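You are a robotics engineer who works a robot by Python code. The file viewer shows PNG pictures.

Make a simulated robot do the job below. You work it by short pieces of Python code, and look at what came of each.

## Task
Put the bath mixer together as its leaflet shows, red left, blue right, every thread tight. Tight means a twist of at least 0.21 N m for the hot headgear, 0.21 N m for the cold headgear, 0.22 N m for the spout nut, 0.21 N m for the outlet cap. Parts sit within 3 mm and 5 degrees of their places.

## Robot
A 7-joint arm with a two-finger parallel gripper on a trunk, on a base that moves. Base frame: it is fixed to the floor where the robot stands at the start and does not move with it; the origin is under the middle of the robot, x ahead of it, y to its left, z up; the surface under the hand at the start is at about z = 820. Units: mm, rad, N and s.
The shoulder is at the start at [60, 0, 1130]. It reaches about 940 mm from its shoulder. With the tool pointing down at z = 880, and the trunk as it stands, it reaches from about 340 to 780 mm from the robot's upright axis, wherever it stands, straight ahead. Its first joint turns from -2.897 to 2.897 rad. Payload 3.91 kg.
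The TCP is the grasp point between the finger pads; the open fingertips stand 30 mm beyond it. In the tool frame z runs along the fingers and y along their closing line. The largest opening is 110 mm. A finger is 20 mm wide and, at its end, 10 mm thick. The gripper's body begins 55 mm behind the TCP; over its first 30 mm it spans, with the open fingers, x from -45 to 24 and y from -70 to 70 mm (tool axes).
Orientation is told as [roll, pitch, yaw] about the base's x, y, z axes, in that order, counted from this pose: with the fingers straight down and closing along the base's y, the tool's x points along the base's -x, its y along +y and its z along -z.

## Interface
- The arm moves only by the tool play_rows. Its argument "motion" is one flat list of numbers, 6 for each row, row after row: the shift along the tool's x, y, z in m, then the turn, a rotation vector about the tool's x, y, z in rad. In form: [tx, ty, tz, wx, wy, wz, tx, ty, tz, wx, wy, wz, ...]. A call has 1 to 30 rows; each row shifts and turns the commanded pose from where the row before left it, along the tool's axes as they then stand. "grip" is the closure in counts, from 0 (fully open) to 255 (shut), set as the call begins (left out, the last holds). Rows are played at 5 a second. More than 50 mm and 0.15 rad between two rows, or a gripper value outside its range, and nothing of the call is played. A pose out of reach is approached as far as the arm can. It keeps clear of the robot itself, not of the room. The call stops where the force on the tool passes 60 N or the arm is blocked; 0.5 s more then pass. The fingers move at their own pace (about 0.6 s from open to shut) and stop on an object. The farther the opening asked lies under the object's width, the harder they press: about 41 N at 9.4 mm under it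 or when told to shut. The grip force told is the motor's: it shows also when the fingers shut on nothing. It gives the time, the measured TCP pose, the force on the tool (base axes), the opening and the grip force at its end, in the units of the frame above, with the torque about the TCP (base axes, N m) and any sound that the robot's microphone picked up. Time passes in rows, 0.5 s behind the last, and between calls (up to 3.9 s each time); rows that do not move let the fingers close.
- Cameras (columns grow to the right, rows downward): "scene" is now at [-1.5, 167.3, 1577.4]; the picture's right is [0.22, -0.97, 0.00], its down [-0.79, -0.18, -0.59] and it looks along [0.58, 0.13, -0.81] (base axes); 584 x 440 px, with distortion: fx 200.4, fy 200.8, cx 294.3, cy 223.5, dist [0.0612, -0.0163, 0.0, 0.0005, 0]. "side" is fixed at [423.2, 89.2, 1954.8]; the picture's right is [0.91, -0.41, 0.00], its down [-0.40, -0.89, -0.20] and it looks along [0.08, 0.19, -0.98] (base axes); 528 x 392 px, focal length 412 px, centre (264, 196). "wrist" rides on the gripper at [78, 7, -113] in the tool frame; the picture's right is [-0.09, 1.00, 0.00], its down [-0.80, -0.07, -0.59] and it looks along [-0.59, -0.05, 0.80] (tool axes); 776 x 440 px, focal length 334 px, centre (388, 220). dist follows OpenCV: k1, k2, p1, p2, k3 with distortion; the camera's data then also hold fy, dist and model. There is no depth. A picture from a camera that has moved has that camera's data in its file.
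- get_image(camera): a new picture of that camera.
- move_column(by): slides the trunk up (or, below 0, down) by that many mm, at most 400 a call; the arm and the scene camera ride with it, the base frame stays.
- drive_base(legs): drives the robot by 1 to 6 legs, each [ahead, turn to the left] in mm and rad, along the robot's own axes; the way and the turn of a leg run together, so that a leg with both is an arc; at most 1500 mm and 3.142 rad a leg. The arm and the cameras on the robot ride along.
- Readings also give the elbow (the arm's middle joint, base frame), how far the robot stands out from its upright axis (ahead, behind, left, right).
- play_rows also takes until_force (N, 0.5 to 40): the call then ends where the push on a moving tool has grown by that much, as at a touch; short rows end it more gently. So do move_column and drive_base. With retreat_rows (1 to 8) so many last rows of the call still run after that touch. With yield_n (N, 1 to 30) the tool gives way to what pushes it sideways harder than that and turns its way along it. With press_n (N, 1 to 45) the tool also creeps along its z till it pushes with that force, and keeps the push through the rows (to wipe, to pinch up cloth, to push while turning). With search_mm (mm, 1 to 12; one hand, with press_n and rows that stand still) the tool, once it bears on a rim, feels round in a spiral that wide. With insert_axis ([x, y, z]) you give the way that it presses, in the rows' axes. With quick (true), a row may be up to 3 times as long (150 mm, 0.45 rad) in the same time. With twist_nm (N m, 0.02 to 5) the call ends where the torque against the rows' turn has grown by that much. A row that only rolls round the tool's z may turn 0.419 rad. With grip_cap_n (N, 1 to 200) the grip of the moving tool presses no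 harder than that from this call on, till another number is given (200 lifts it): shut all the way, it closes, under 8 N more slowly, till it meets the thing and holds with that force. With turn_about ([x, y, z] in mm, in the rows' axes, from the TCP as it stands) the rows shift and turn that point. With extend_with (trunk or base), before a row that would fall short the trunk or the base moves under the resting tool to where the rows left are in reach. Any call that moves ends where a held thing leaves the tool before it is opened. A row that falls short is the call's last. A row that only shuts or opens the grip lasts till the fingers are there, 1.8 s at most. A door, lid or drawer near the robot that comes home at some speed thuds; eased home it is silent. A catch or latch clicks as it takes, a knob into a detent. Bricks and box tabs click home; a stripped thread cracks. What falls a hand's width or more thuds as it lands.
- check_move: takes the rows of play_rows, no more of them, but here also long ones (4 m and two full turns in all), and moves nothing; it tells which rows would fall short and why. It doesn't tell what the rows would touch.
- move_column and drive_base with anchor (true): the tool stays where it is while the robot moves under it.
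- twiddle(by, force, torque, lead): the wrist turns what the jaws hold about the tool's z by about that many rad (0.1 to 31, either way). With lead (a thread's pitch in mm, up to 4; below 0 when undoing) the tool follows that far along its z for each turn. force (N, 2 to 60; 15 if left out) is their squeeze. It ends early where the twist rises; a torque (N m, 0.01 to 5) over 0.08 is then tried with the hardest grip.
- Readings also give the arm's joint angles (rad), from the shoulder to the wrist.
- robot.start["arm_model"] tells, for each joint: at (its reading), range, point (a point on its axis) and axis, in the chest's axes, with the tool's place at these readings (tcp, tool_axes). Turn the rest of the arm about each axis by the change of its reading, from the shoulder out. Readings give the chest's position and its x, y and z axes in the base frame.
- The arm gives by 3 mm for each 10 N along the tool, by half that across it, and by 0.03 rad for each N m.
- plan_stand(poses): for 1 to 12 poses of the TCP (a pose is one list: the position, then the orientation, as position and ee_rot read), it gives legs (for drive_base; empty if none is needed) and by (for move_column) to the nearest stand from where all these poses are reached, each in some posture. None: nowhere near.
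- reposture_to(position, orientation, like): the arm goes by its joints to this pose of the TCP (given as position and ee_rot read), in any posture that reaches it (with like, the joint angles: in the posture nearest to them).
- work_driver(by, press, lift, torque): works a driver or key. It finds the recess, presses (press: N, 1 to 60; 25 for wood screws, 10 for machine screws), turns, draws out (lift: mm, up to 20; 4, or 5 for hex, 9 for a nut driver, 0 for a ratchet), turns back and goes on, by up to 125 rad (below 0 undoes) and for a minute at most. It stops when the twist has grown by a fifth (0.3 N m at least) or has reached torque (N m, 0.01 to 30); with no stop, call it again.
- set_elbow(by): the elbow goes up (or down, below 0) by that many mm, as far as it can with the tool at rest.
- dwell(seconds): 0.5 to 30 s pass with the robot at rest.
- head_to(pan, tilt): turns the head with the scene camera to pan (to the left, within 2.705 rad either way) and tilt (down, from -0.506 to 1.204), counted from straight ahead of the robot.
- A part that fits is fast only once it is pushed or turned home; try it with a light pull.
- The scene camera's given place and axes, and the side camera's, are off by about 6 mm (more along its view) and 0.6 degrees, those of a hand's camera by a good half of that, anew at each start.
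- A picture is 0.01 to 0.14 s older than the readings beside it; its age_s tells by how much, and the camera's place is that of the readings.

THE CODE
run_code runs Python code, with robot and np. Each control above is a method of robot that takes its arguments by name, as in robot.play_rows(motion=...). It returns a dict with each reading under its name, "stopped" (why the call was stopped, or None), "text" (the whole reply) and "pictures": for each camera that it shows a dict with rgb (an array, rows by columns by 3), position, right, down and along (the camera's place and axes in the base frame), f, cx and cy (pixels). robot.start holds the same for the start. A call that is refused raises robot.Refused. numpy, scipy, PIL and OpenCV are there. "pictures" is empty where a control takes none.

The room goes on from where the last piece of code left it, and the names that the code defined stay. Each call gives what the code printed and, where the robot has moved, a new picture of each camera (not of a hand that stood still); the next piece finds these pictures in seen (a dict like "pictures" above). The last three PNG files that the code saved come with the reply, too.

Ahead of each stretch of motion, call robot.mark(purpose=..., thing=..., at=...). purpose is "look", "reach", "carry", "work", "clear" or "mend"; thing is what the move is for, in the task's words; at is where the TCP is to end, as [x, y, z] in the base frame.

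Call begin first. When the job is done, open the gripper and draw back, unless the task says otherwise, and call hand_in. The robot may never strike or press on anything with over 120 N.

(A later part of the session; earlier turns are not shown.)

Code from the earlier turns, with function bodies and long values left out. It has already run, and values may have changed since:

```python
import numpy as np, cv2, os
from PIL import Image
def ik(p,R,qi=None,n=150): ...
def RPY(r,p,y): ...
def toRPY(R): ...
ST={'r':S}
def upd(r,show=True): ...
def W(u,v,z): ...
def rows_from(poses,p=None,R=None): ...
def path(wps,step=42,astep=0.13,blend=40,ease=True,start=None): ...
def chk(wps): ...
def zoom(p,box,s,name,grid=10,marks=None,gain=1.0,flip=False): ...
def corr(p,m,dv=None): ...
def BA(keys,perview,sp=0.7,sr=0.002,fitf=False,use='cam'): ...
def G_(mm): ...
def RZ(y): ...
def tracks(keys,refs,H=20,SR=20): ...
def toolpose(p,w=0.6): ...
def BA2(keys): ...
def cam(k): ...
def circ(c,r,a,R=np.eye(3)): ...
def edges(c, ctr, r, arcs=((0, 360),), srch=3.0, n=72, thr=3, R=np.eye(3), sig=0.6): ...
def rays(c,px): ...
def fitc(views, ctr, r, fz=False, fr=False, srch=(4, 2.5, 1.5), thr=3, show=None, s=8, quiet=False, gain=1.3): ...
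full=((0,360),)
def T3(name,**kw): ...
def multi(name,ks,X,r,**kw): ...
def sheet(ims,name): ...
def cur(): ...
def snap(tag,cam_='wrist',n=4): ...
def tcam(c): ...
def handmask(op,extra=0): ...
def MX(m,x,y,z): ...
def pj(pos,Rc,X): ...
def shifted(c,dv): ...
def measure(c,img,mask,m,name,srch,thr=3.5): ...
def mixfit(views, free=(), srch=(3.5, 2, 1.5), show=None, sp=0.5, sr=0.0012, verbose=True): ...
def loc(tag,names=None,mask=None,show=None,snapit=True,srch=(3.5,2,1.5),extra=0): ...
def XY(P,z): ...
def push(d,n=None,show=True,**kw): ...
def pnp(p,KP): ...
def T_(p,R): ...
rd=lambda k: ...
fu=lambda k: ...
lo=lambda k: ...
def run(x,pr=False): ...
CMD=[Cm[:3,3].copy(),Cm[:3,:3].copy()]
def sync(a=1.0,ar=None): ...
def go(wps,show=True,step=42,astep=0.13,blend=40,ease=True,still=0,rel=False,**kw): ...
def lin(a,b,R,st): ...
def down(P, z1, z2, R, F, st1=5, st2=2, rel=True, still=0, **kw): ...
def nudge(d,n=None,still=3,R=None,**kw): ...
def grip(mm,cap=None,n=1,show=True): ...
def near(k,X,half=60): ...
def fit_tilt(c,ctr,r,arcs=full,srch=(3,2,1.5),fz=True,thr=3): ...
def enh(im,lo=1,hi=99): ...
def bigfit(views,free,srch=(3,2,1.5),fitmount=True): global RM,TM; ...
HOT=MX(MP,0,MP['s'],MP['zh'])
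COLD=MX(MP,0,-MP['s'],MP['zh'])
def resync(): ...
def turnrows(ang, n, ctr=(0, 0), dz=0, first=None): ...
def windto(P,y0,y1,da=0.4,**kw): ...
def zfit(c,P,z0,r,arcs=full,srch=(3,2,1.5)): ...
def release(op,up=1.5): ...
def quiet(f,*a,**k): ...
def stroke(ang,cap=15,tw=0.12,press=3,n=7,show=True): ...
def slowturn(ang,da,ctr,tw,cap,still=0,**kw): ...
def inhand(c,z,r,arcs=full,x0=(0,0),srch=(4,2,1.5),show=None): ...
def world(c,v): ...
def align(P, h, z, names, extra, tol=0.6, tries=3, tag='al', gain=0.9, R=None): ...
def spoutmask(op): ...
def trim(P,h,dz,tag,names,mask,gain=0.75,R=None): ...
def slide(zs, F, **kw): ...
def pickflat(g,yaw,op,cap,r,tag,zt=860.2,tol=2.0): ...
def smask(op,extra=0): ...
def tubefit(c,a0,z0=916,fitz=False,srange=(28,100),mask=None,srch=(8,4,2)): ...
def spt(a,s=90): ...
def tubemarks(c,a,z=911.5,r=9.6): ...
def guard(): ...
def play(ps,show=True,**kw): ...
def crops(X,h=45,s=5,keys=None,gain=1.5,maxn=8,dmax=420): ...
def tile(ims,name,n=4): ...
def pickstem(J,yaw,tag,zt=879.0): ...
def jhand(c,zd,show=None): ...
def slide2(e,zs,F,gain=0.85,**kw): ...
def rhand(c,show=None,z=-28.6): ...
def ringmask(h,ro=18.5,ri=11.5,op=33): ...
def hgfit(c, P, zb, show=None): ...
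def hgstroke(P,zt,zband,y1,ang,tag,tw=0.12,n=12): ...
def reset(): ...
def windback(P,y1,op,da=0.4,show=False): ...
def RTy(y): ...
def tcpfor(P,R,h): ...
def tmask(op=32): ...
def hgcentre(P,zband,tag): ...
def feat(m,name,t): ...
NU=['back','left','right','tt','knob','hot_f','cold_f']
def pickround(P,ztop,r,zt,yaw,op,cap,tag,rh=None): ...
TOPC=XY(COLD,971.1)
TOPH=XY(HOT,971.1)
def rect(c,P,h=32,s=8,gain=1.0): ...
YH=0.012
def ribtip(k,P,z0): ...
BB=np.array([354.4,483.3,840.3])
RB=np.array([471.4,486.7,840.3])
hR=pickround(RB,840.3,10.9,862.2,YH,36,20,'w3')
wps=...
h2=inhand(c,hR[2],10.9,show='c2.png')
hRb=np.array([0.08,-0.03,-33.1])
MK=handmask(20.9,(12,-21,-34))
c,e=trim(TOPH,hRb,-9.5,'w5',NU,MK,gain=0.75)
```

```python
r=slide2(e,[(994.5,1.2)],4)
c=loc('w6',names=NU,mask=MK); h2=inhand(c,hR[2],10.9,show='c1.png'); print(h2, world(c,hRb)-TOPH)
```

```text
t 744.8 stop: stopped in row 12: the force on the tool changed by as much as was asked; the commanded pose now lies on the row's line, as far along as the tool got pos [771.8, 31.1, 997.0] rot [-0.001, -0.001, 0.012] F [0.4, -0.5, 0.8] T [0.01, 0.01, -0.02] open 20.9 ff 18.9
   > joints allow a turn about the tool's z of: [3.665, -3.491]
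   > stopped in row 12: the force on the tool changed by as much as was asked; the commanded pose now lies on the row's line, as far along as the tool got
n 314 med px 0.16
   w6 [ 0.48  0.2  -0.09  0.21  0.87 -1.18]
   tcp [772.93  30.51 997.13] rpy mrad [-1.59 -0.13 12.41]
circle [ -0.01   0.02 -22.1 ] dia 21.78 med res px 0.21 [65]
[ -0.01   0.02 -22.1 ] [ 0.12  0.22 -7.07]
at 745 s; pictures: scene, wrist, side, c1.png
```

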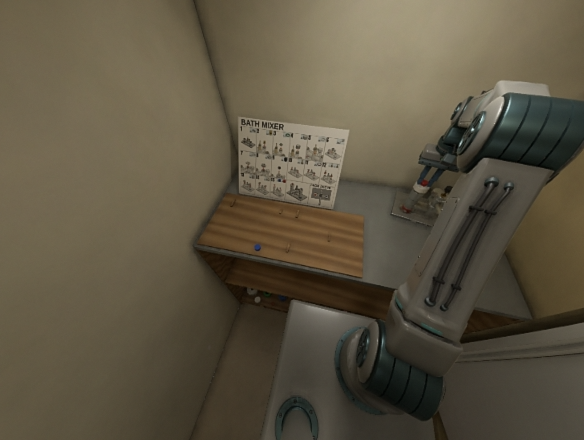

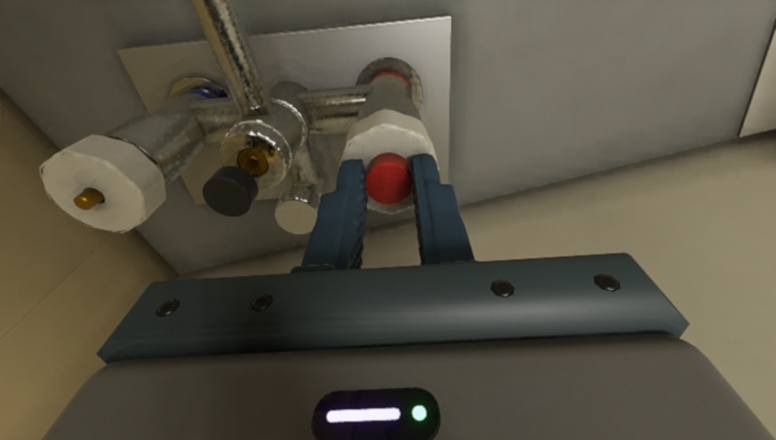

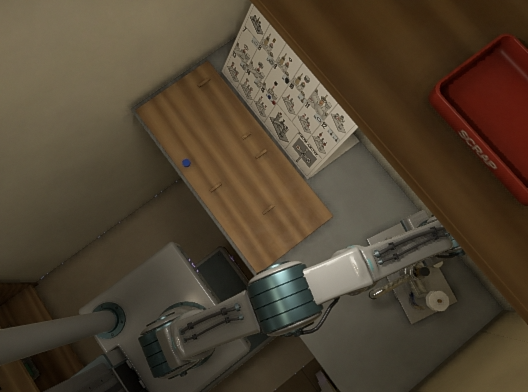

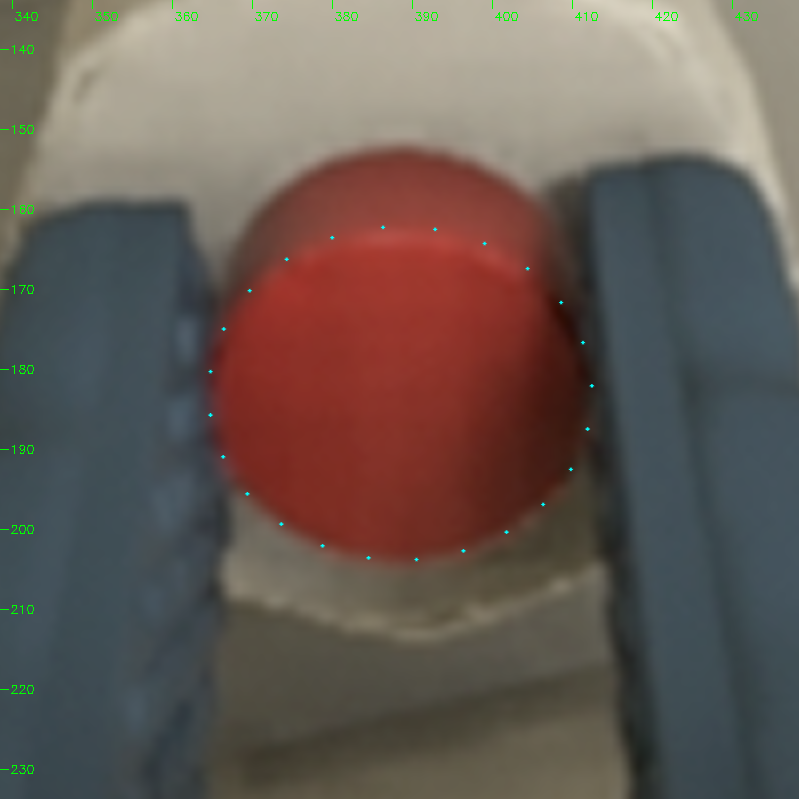

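```python
CMD[0]=np.array(ST['r']['position'],float); sync(0,0.6)
robot.mark(purpose='work',thing='red button',at=[float(HOT[0]),float(HOT[1]),995.5])
r=slide([(987.0,1.2)],18,grip=255,grip_cap_n=200)
print(r['text'])
c=loc('w7',names=NU,mask=MK); h2=inhand(c,hR[2],10.9,show='c2.png'); print(h2, world(c,hRb)-TOPH)
zfit(c,np.array(HOT),974,10.9)
```

```text
t 747.5 stop: stopped in row 9: the force on the tool changed by as much as was asked; the commanded pose now lies on the row's line, as far along as the tool got pos [771.6, 30.7, 997.3] rot [0.001, -0.005, 0.012] F [-3.4, -2.7, 1.7] T [-0.08, 0.08, -0.01] open 20.7 ff 39.5
   > joints allow a turn about the tool's z of: [3.665, -3.491]
   > heard: snap
   > stopped in row 9: the force on the tool changed by as much as was asked; the commanded pose now lies on the row's line, as far along as the tool got
time: 747.5
position: [771.6, 30.7, 997.3]
ee_rot: [0.001, -0.005, 0.012]
ft_force: [-3.4, -2.7, 1.7]
torque: [-0.08, 0.08, -0.01]
opening: 20.7
finger_force: 39.5
joint angles: [0.202, 0.639, -0.098, 1.365, 0.065, 1.138, -0.091]
elbow: [439.1, 56.1, 1310.4]
joints allow a turn about the tool's z of: [3.665, -3.491]
trunk travel left (down, up): [-476.0, 134.0]
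robot x, y, heading: [122.1, 37.0, 0.23]
stands out: [680.0, 259.0, 259.0, 258.0]
chest position: [123.4, 38.6, 1030.5]
chest axes: [[0.9743, 0.2255, 0.0004], [-0.2255, 0.9743, 0.0001], [-0.0004, -0.0002, 1.0]]
head pan, tilt: [0.225, 0.937]
heard: snap
stopped in row 9: the force on the tool changed by as much as was asked; the commanded pose now lies on the row's line, as far along as the tool got
n 316 med px 0.18
   w7 [ 0.37  0.2  -0.07  0.36  1.37 -1.68]
   tcp [772.68  30.14 997.46] rpy mrad [ 0.95 -2.38 10.46]
circle [  0.03   0.02 -22.1 ] dia 21.76 med res px 0.21 [64]
[  0.03   0.02 -22.1 ] [-0.06 -0.07 -6.74]
   top if centred [772.89  30.15 975.14] dia 21.8
at 747 s; pictures: scene, wrist, side, c2.png
```

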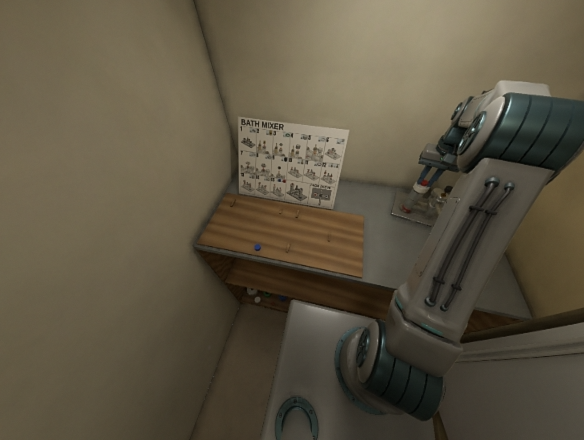

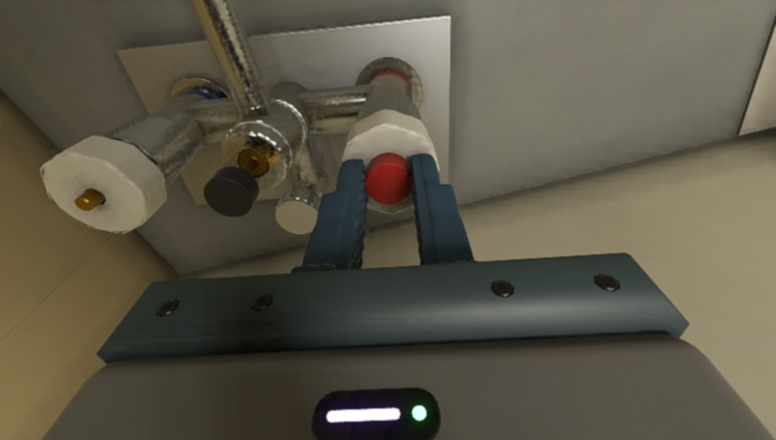

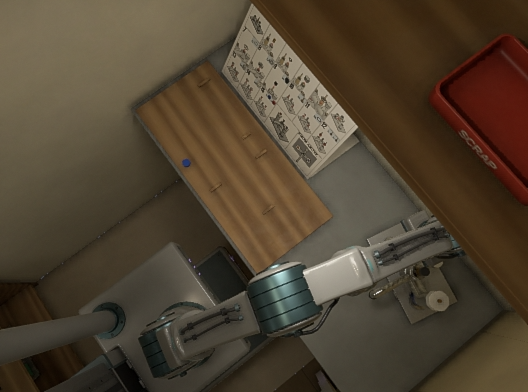

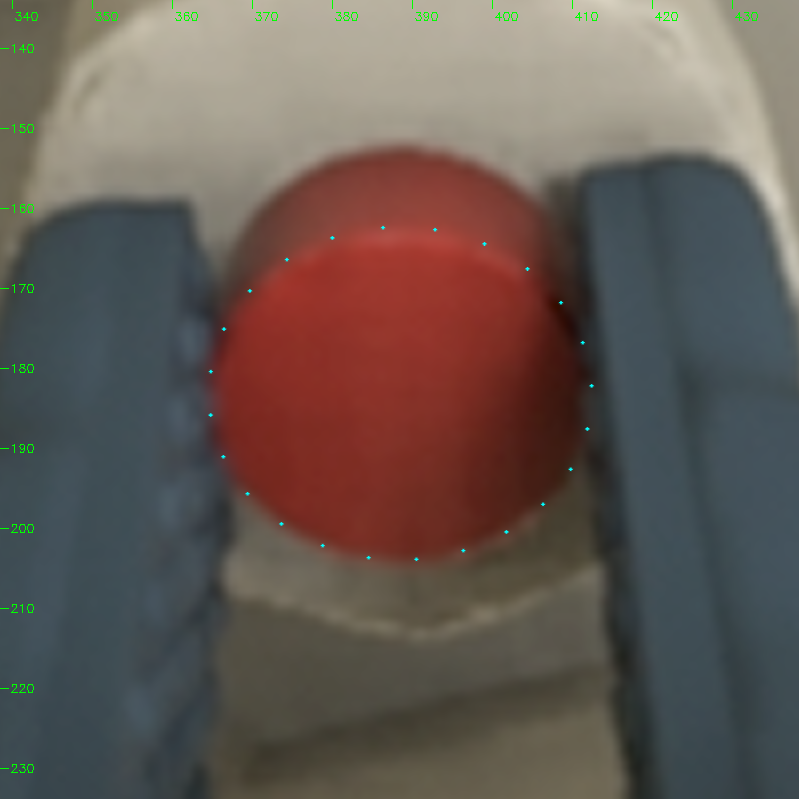

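```python
CMD[0]=np.array(ST['r']['position'],float); sync(0,0.6)
r=nudge([0,0,2.4],n=2,still=2); print(r.get('mean force'))
c=loc('w8',names=NU,mask=MK); print(world(c,hRb)-TOPH); zfit(c,np.array(HOT),974,10.9)
```

```text
t 748.3 stop: None pos [771.5, 30.6, 997.4] rot [0.001, -0.005, 0.01] F [-1.0, -3.6, -0.5] T [-0.02, 0.02, 0.01] open 20.7 ff 39.4
   > mean force: [-1.27, -2.9, -1.27]
   > joints allow a turn about the tool's z of: [3.665, -3.491]
[-1.27, -2.9, -1.27]
n 319 med px 0.15
   w8 [ 0.96 -0.57  0.42  0.09  1.43 -0.73]
   tcp [772.59  30.08 997.53] rpy mrad [-0.23 -2.7   9.54]
[-0.13 -0.16 -6.66]
   top if centred [772.88  30.07 975.1 ] dia 21.8
at 748 s; pictures: scene, wrist, side
```

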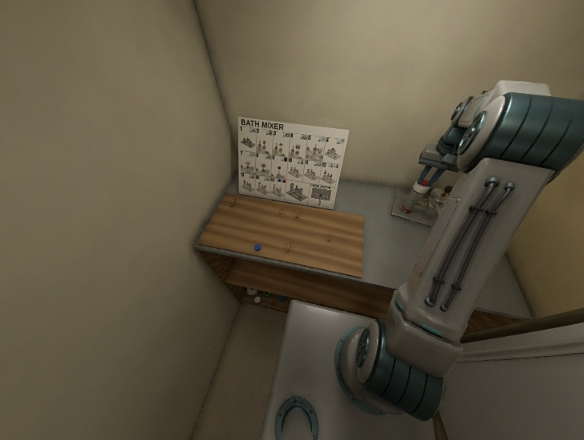

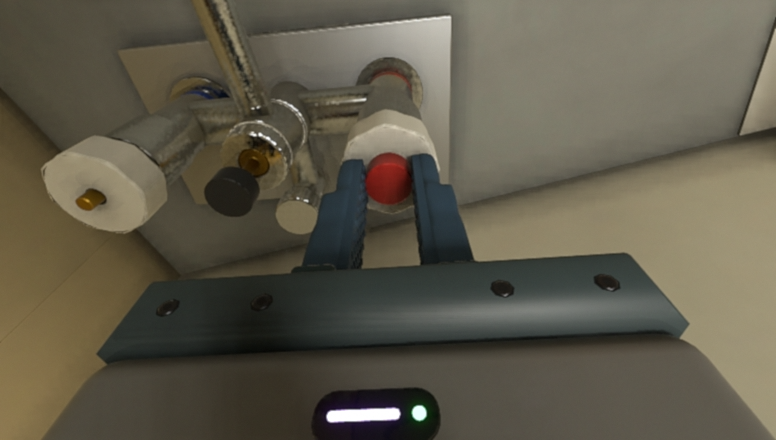

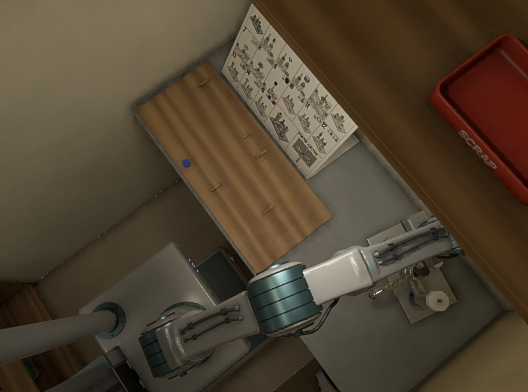

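```python
r=nudge([-0.2,-0.6,1.5],n=1,still=2); print(r.get('mean force'))
c=loc('w9',names=NU,mask=MK); print(world(c,hRb)-TOPH); zfit(c,np.array(HOT),974,10.9)
```

```text
t 749.0 stop: None pos [771.4, 30.6, 997.4] rot [0.001, -0.007, 0.012] F [0.9, -2.6, -3.2] T [-0.04, 0.0, -0.02] open 20.7 ff 39.5
   > mean force: [0.57, -2.33, -3.26]
   > joints allow a turn about the tool's z of: [3.665, -3.491]
[0.57, -2.33, -3.26]
n 313 med px 0.17
   w9 [ 0.93 -0.6   0.45  0.27  1.42 -1.17]
   tcp [772.52  30.05 997.52] rpy mrad [ 0.16 -4.38 10.06]
[-0.15 -0.18 -6.68]
   top if centred [772.88  30.09 975.  ] dia 21.9
at 749 s; pictures: scene, wrist, side
```

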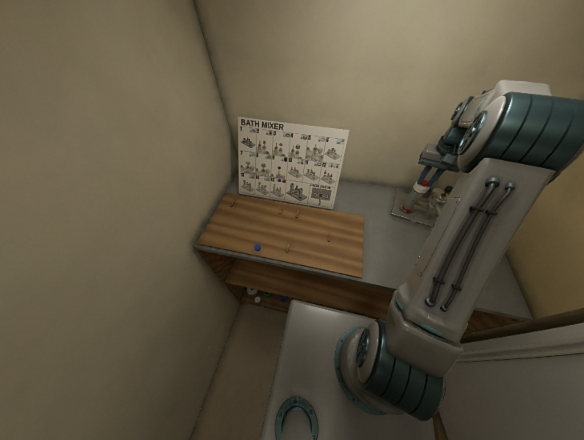

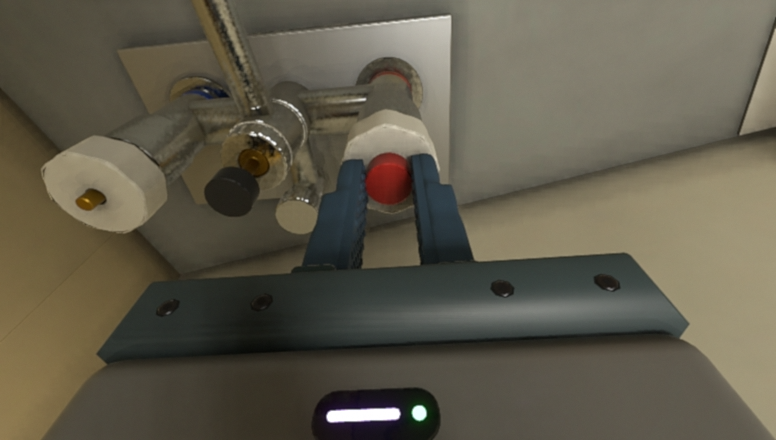

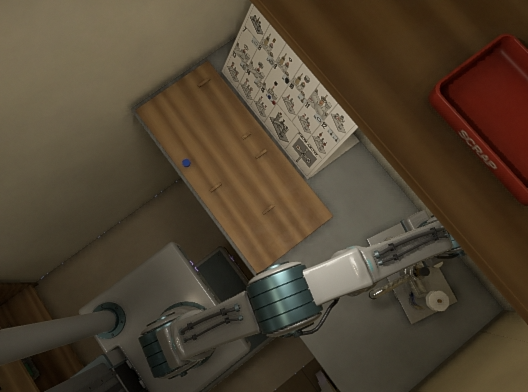

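```python
robot.mark(purpose='clear',thing='red button',at=[float(HOT[0]),float(HOT[1]),1030.0])
nudge([0,0,0],n=1,still=0,grip=G_(36),show=False)
sync(0.8,0.7)
go([(XY(HOT,1028),RZ(YH))],step=20,show=False)
c=loc('w10',names=NU,mask=handmask(36)); zfit(c,np.array(HOT),975,10.9)
Image.fromarray(c['rgb']).resize((1552,880),Image.LANCZOS).save('w10.png')
sync(0,0.7)
robot.mark(purpose='reach',thing='blue button',at=[354.4,483.3,862.0])
wps=[(np.array([700.,110.,1028.]),RZ(YH)),(XY(BB+np.array([22,-24,0]),930),RZ(YH)),(XY(BB,888),RZ(YH))]
t=chk(wps); print(t); assert 'every row' in t
r=go(wps)
c=snap('w11'); x=fitc([(c,full)],BB,10.85,fz=True,srch=(6,3,1.5),show='c1.png'); print(c['tcp'],toRPY(c['R'])*1e3)
```

```text
n 334 med px 0.13
   w10 [ 0.42  0.57  0.12  0.47  1.93 -0.6 ]
   tcp [ 774.41   30.02 1029.91] rpy mrad [-2.14  3.79  9.57]
   top if centred [772.87  29.9  975.44] dia 21.63
every row is in reach
t 754.9 stop: None pos [355.9, 484.3, 891.2] rot [0.0, 0.001, 0.011] F [-0.1, 0.6, 0.1] T [0.04, 0.01, -0.01] open 36.0 ff 0.1
   > joints allow a turn about the tool's z of: [2.793, -5.061]
   meas-aim [1.5 1.  3.2] [-0.01  1.   -1.  ] q [-0.85, 0.508, 0.138, 1.96, -0.105, 0.679, 1.269]
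circle [353.32 483.18 840.3 ] dia 21.86 med res px 0.15 [72]
[355.93 484.83 890.9 ] [ 1.35  0.88 10.52]
at 755 s; pictures: scene, wrist, side, w10.png, c1.png
```

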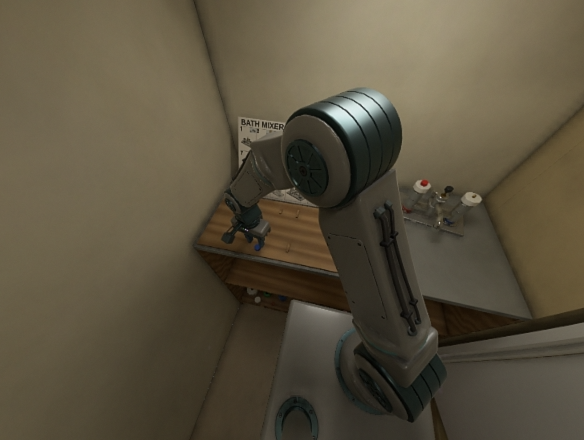

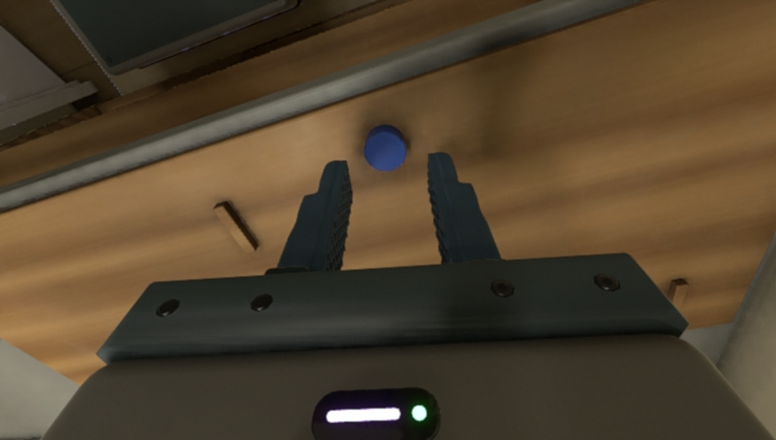

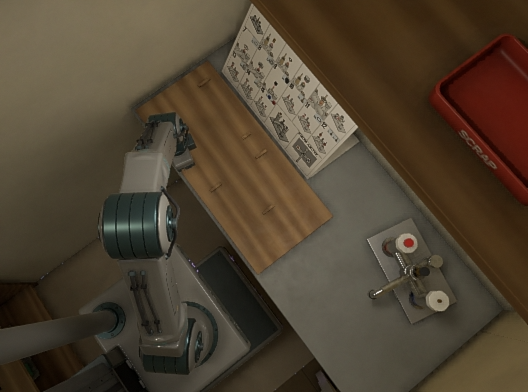

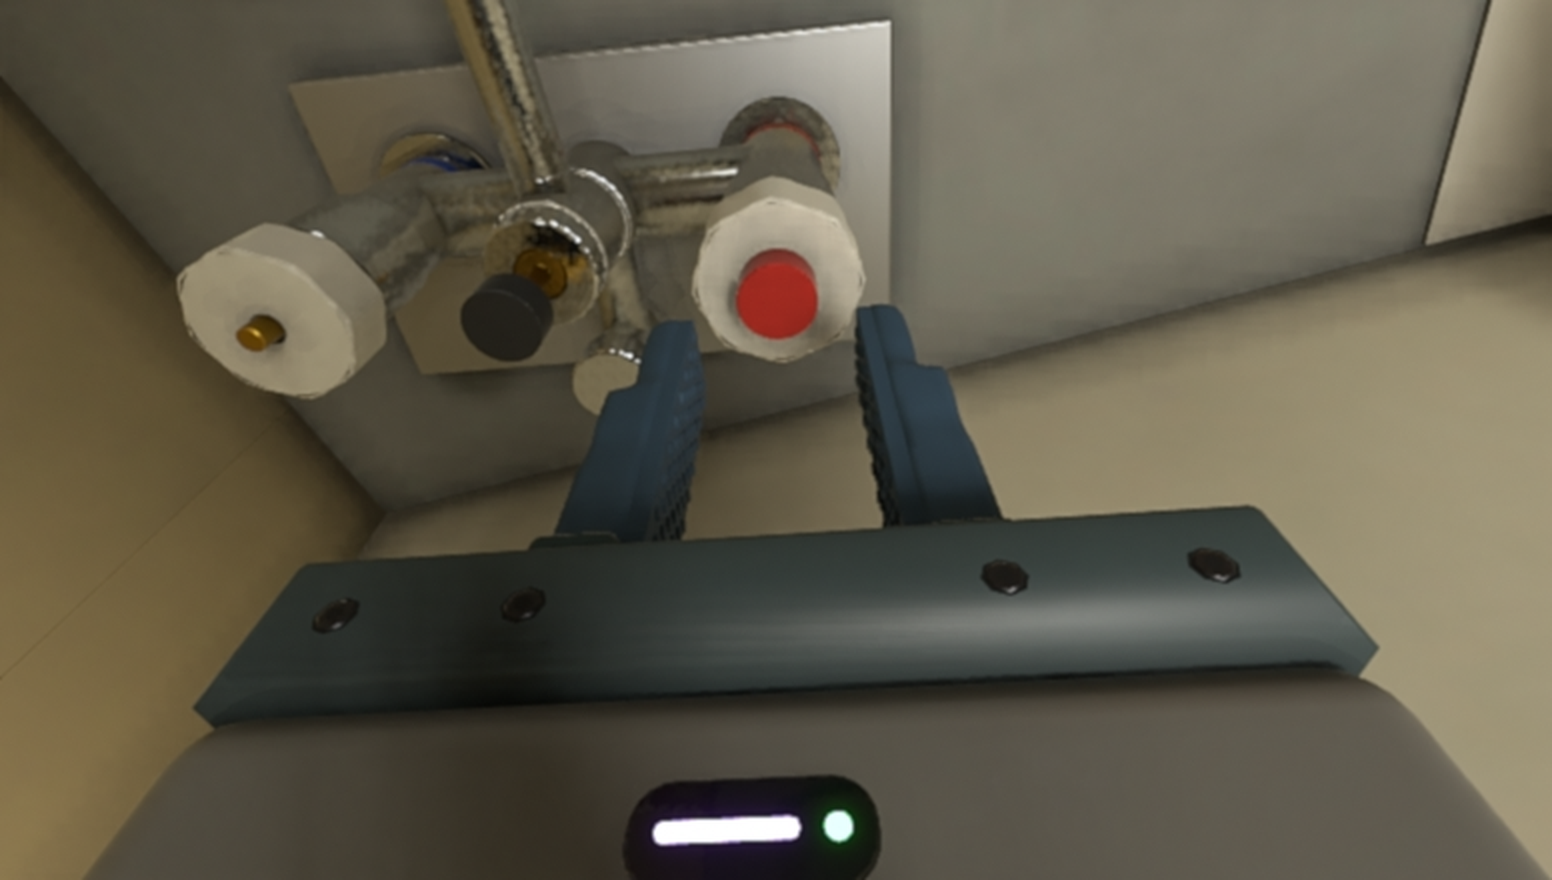

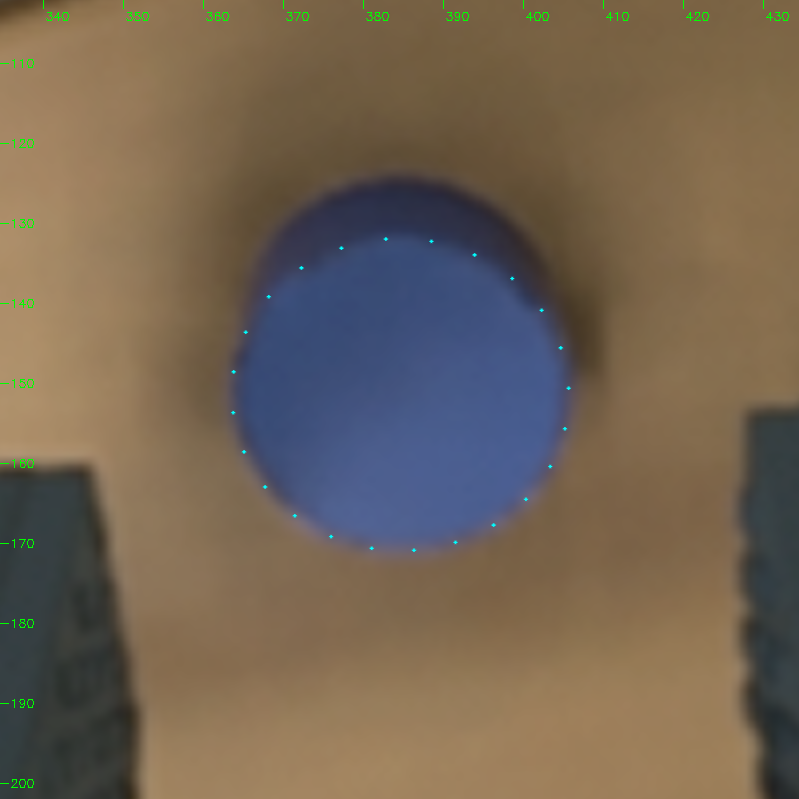

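```python
BB=np.array([353.5,483.2,840.3])
hB=pickround(BB,840.3,10.9,862.6,YH,36,20,'w12')
```

```text
t 756.5 stop: None pos [355.1, 483.8, 863.3] rot [0.0, 0.002, 0.013] F [0.0, 0.3, 0.2] T [0.02, 0.0, -0.02] open 36.0 ff 0.2
   > joints allow a turn about the tool's z of: [2.793, -5.061]
   meas-aim [1.6 0.6 0.7] [-0.02  2.    1.  ] q [-0.86, 0.559, 0.127, 1.977, -0.113, 0.611, 1.278]
circle [353.41 482.03 840.3 ] dia 21.82 med res px 0.19 [71]
in tool [ -1.16  -0.58 -22.43] [354.6  482.6  862.73]
t 757.8 stop: None pos [355.0, 483.8, 863.6] rot [0.0, 0.002, 0.013] F [0.6, 0.5, 0.0] T [-0.04, 0.01, 0.02] open 20.6 ff 17.9
   > mean force: [-0.07, -0.04, 0.15]
   > joints allow a turn about the tool's z of: [2.793, -5.061]
circle [ -1.03   0.   -22.68] dia 21.75 med res px 0.18 [66]
[ -1.03   0.   -22.68] [354.57 482.63 862.98] [ 0.21  1.52 11.72]
at 758 s; pictures: scene, wrist, side, c1.png
```

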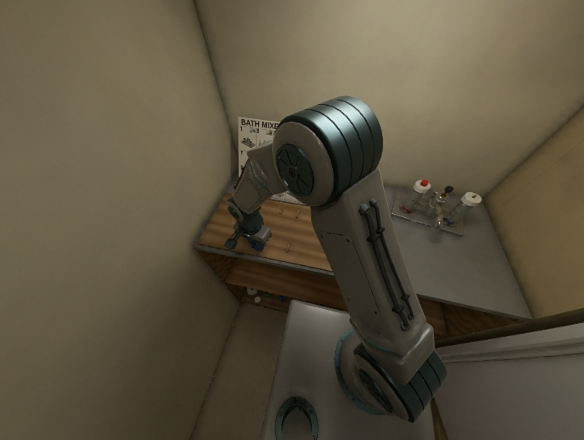

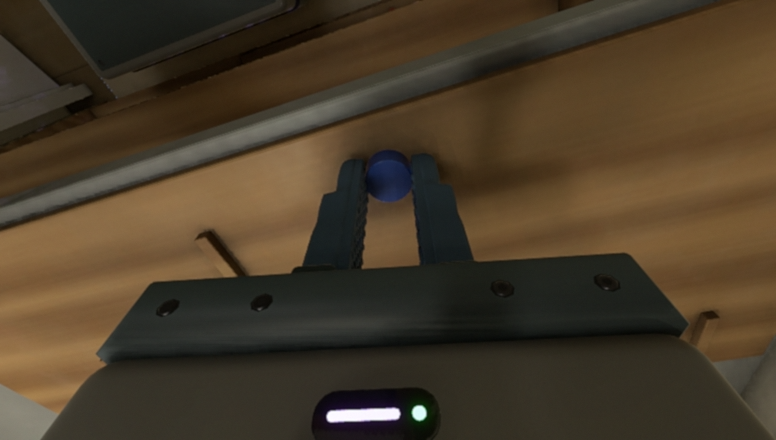

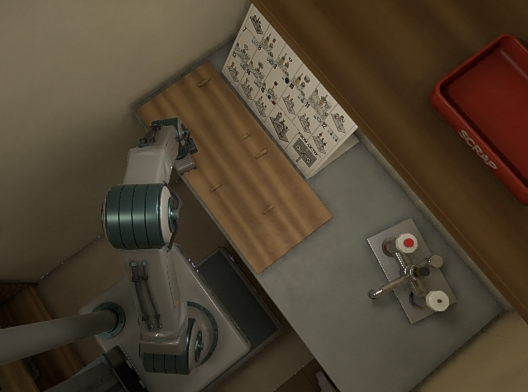

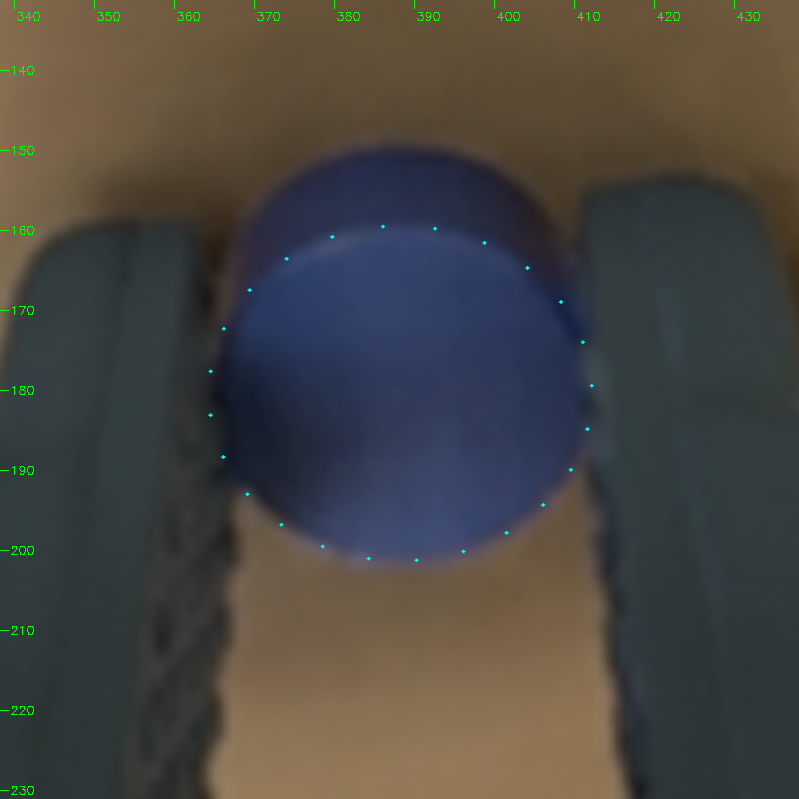

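```python
hBb=np.array([hB[0],hB[1],hB[2]-11.0])
sync(0,0.7)
robot.mark(purpose='carry',thing='blue button',at=[float(COLD[0]+1),float(COLD[1]),998.0])
C2=np.array([COLD[0]+1.0,COLD[1],0.])
wps=[(np.array([358.,479.,915.]),RZ(YH)),(np.array([715.,-70.,1042.]),RZ(YH)),(XY(C2,1034),RZ(YH)),(XY(C2,1019),RZ(YH))]
t=chk(wps); print(t); assert 'every row' in t
r=go(wps,blend=25)
MK=handmask(20.6,(13,-21,-35))
c=loc('w13',names=NU,mask=MK)
h2=inhand(c,hB[2],10.9,x0=hB[:2],show='c2.png'); print(h2, world(c,hBb)-TOPC)
```

```text
every row is in reach
t 762.4 stop: None pos [777.0, -120.0, 1016.5] rot [0.0, 0.002, 0.013] F [0.0, 1.0, -0.2] T [0.01, -0.04, 0.02] open 20.6 ff 18.2
   > joints allow a turn about the tool's z of: [3.84, -2.967]
   meas-aim [ 1.27 -0.24 -2.5 ] [-0.02  2.    1.  ] q [0.403, 0.712, -0.19, 1.183, 0.133, 1.258, -0.372]
n 307 med px 0.18
   w13 [ 0.78  0.44 -0.25  0.18 -0.69 -1.93]
   tcp [ 777.31 -120.37 1016.15] rpy mrad [2.22 2.35 9.61]
circle [ -1.04  -0.09 -22.68] dia 21.65 med res px 0.16 [53]
[ -1.04  -0.09 -22.68] [ 1.47 -0.54 11.38]
at 762 s; pictures: scene, wrist, side, c2.png
```

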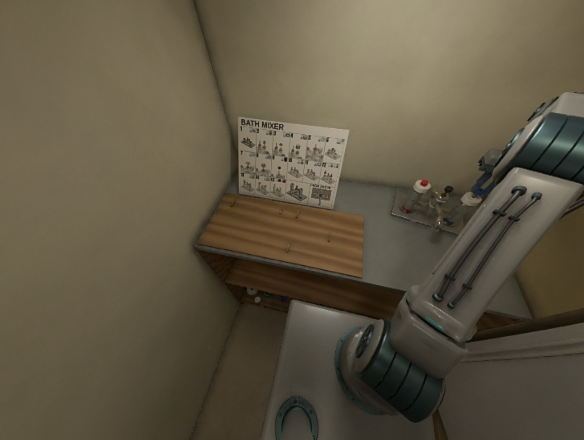

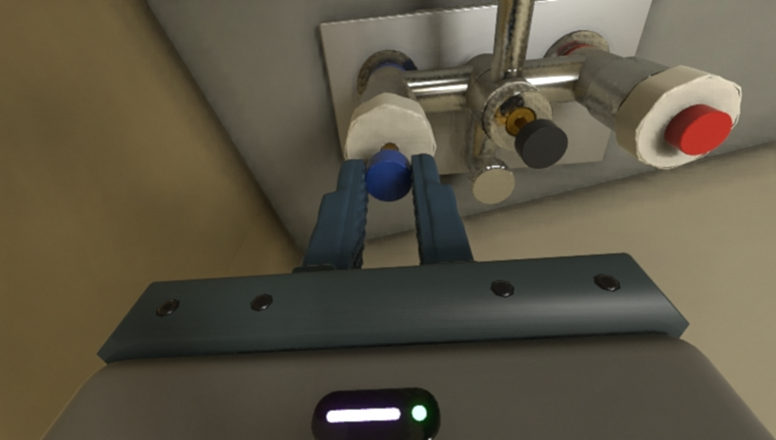

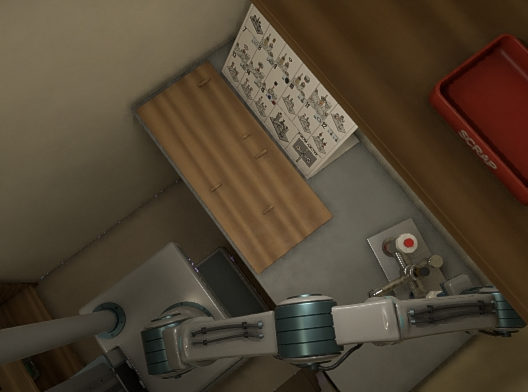

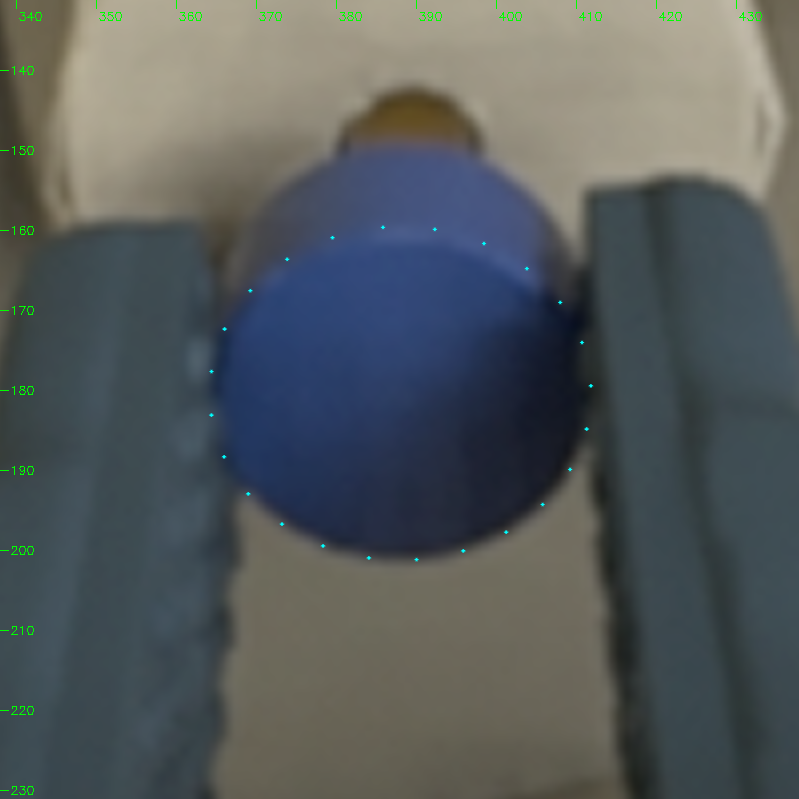

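```python
hBb=np.array([-1.04,-0.04,-33.68])
c,e=trim(TOPC,hBb,-8.4,'w14',NU,MK,gain=0.75)
if np.linalg.norm(e[:2])<0.7:
    r=slide2(e,[(995.0,1.2)],4)
    c=loc('w15',names=NU,mask=MK); h2=inhand(c,hB[2],10.9,x0=hB[:2],show='c1.png'); print(h2, world(c,hBb)-TOPC)
```

```text
off [0.45 0.54 3.75] tcp [ 776.27 -119.22 1008.53] F [1.0, -0.3, -0.4] rpy [ 1.46  1.71 10.67]
at 763 s; pictures: scene, wrist, side
```

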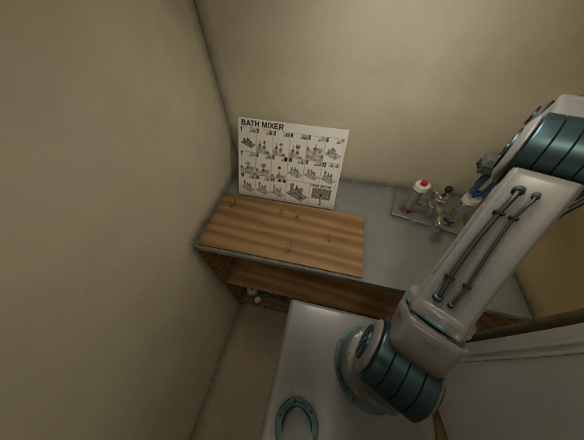

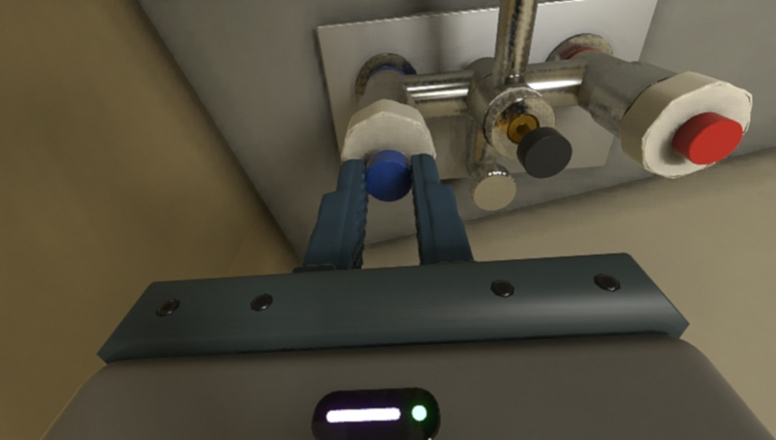

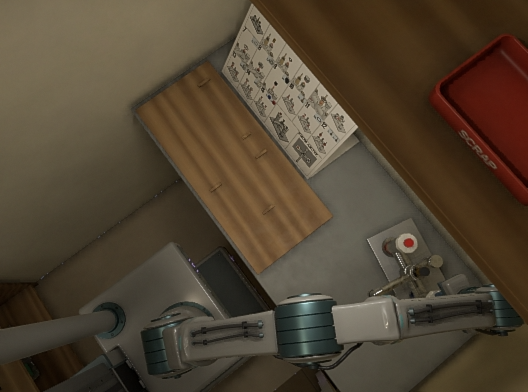

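```python
r=slide2(e,[(995.0,1.2)],4,gain=0.75)
c=loc('w15',names=NU,mask=MK); h2=inhand(c,hB[2],10.9,x0=hB[:2],show='c1.png'); print(h2, world(c,hBb)-TOPC)
```

```text
t 766.1 stop: None pos [775.9, -120.3, 998.4] rot [0.0, 0.001, 0.013] F [-0.2, -0.4, 2.7] T [0.02, 0.02, -0.01] open 20.6 ff 17.5
   > joints allow a turn about the tool's z of: [3.84, -3.142]
n 299 med px 0.17
   w15 [ 0.25  1.04 -0.63  0.04 -0.31 -0.72]
   tcp [ 775.85 -119.58  997.81] rpy mrad [1.02 1.15 9.9 ]
circle [ -1.13  -0.1  -22.68] dia 21.71 med res px 0.25 [57]
[ -1.13  -0.1  -22.68] [ 0.04  0.16 -6.97]
at 766 s; pictures: scene, wrist, side, c1.png
```

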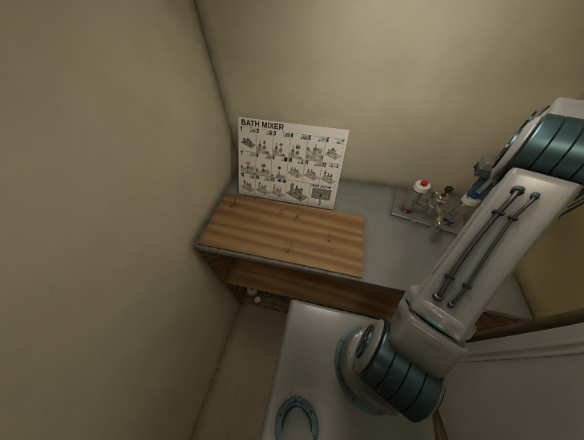

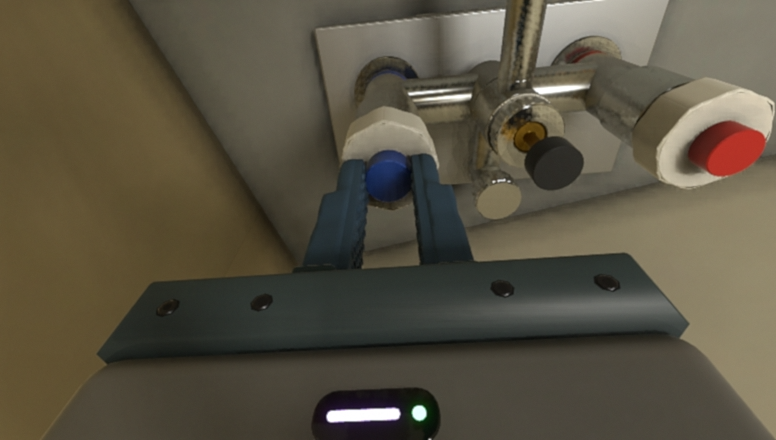

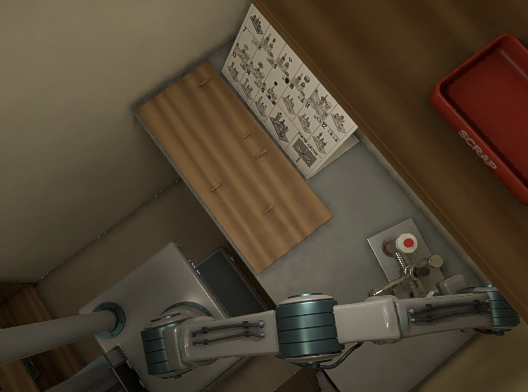

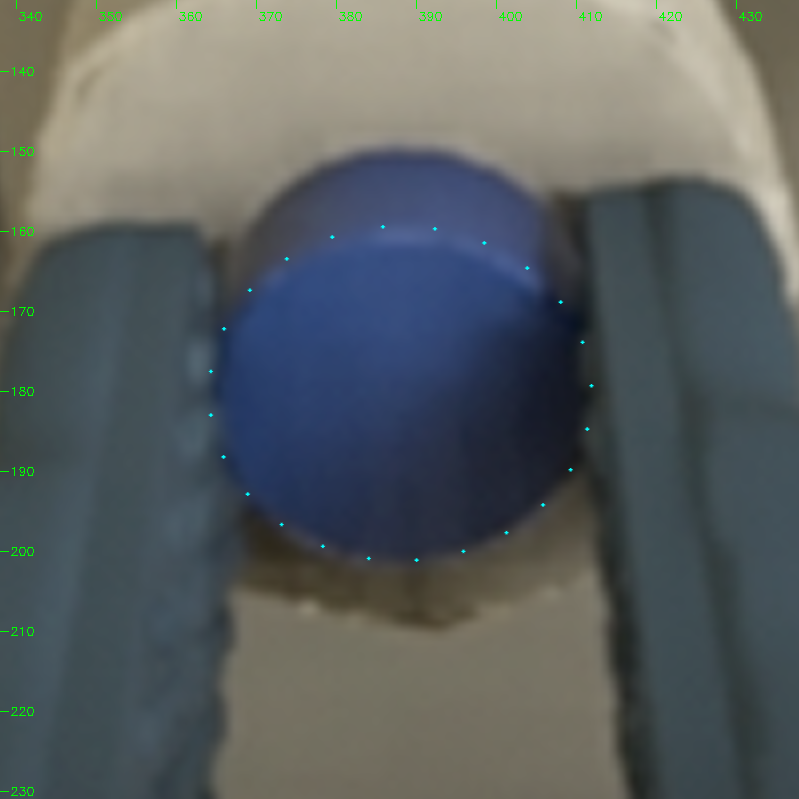

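```python
robot.mark(purpose='work',thing='blue button',at=[float(COLD[0]+1),float(COLD[1]),997.0])
r=slide([(987.5,1.2)],16,grip=255,grip_cap_n=200)
c=loc('w16',names=NU,mask=MK); h2=inhand(c,hB[2],10.9,x0=hB[:2],show='c2.png'); print(h2, world(c,hBb)-TOPC)
zfit(c,np.array(COLD),975,10.9)
```

```text
t 768.4 stop: stopped in row 9: the force on the tool changed by as much as was asked; the commanded pose now lies on the row's line, as far along as the tool got pos [775.5, -120.3, 998.7] rot [-0.006, -0.004, 0.012] F [-2.4, -1.1, 2.0] T [-0.04, 0.03, -0.01] open 20.4 ff 39.9
   > joints allow a turn about the tool's z of: [3.84, -3.142]
   > heard: snap
   > stopped in row 9: the force on the tool changed by as much as was asked; the commanded pose now lies on the row's line, as far along as the tool got
n 299 med px 0.18
   w16 [ 0.3   0.7  -0.07  0.16 -0.64 -0.69]
   tcp [ 775.49 -119.57  998.07] rpy mrad [-5.18 -2.48 11.21]
circle [ -1.17   0.12 -22.68] dia 21.69 med res px 0.26 [63]
[ -1.17   0.12 -22.68] [-0.19 -0.04 -6.71]
   top if centred [ 774.74 -119.61  974.73] dia 21.83
at 768 s; pictures: scene, wrist, side, c2.png
```

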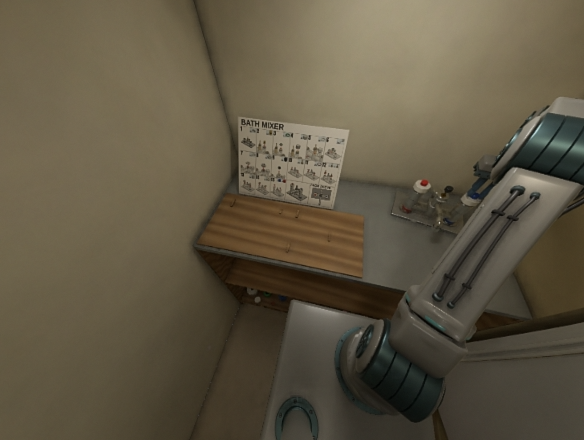

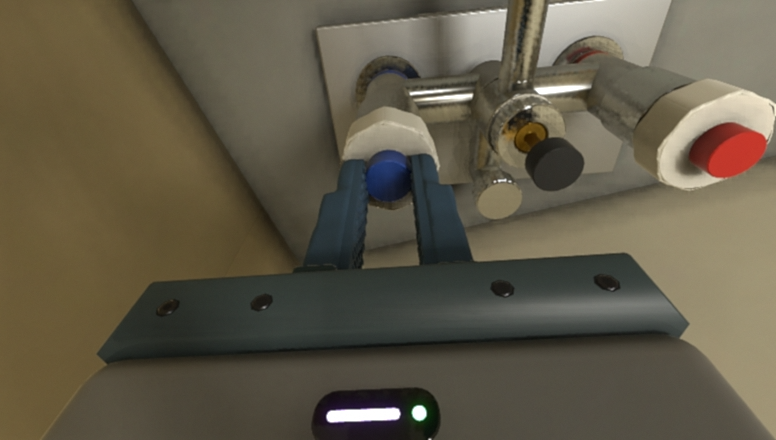

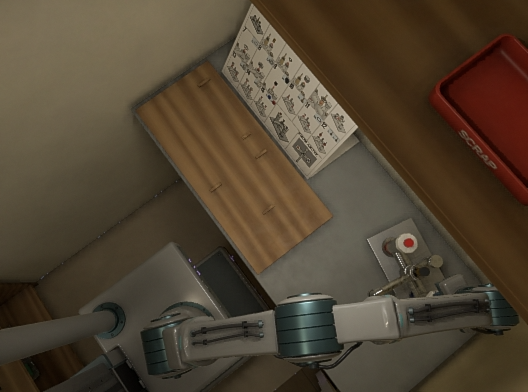

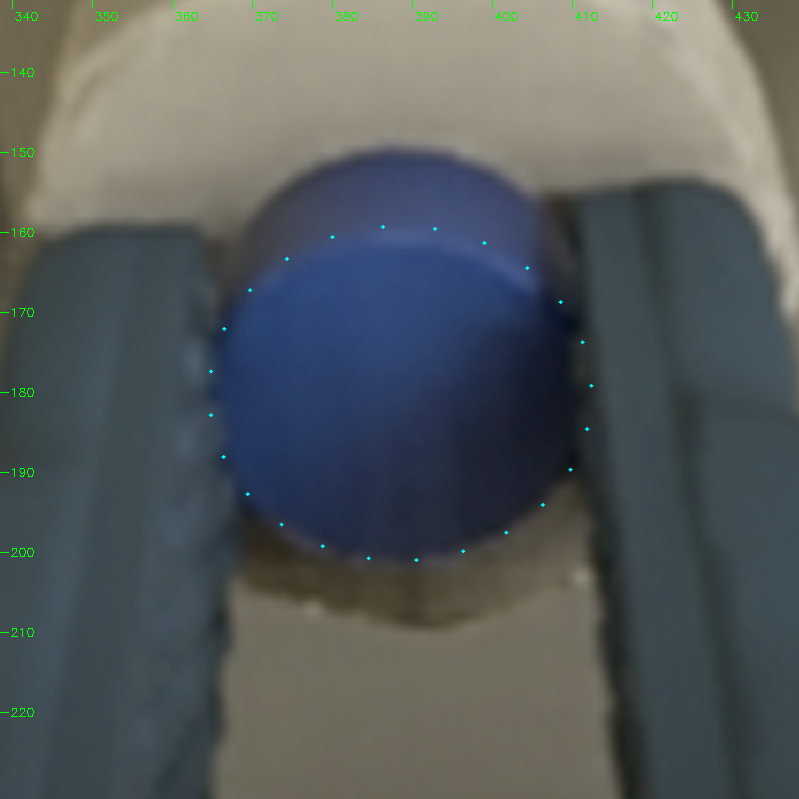

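```python
CMD[0]=np.array(ST['r']['position'],float); sync(0,0.6)
r=nudge([-0.2,-0.2,4.0],n=2,still=2); print(r.get('mean force'))
c=loc('w17',names=NU,mask=MK); print(world(c,hBb)-TOPC); zfit(c,np.array(COLD),975,10.9)
```

```text
t 769.2 stop: None pos [775.7, -120.4, 998.7] rot [0.0, 0.004, 0.012] F [-2.1, -0.4, -6.0] T [-0.07, 0.02, 0.04] open 20.4 ff 39.8
   > mean force: [-3.05, -0.52, -6.13]
   > joints allow a turn about the tool's z of: [3.84, -2.967]
[-3.05, -0.52, -6.13]
n 295 med px 0.15
   w17 [-0.33  0.71 -0.02 -0.3  -0.23 -0.8 ]
   tcp [ 775.67 -119.74  998.08] rpy mrad [ 0.17  4.72 11.28]
[-0.25 -0.03 -6.7 ]
   top if centred [ 774.73 -119.64  974.82] dia 21.83
at 769 s; pictures: scene, wrist, side
```

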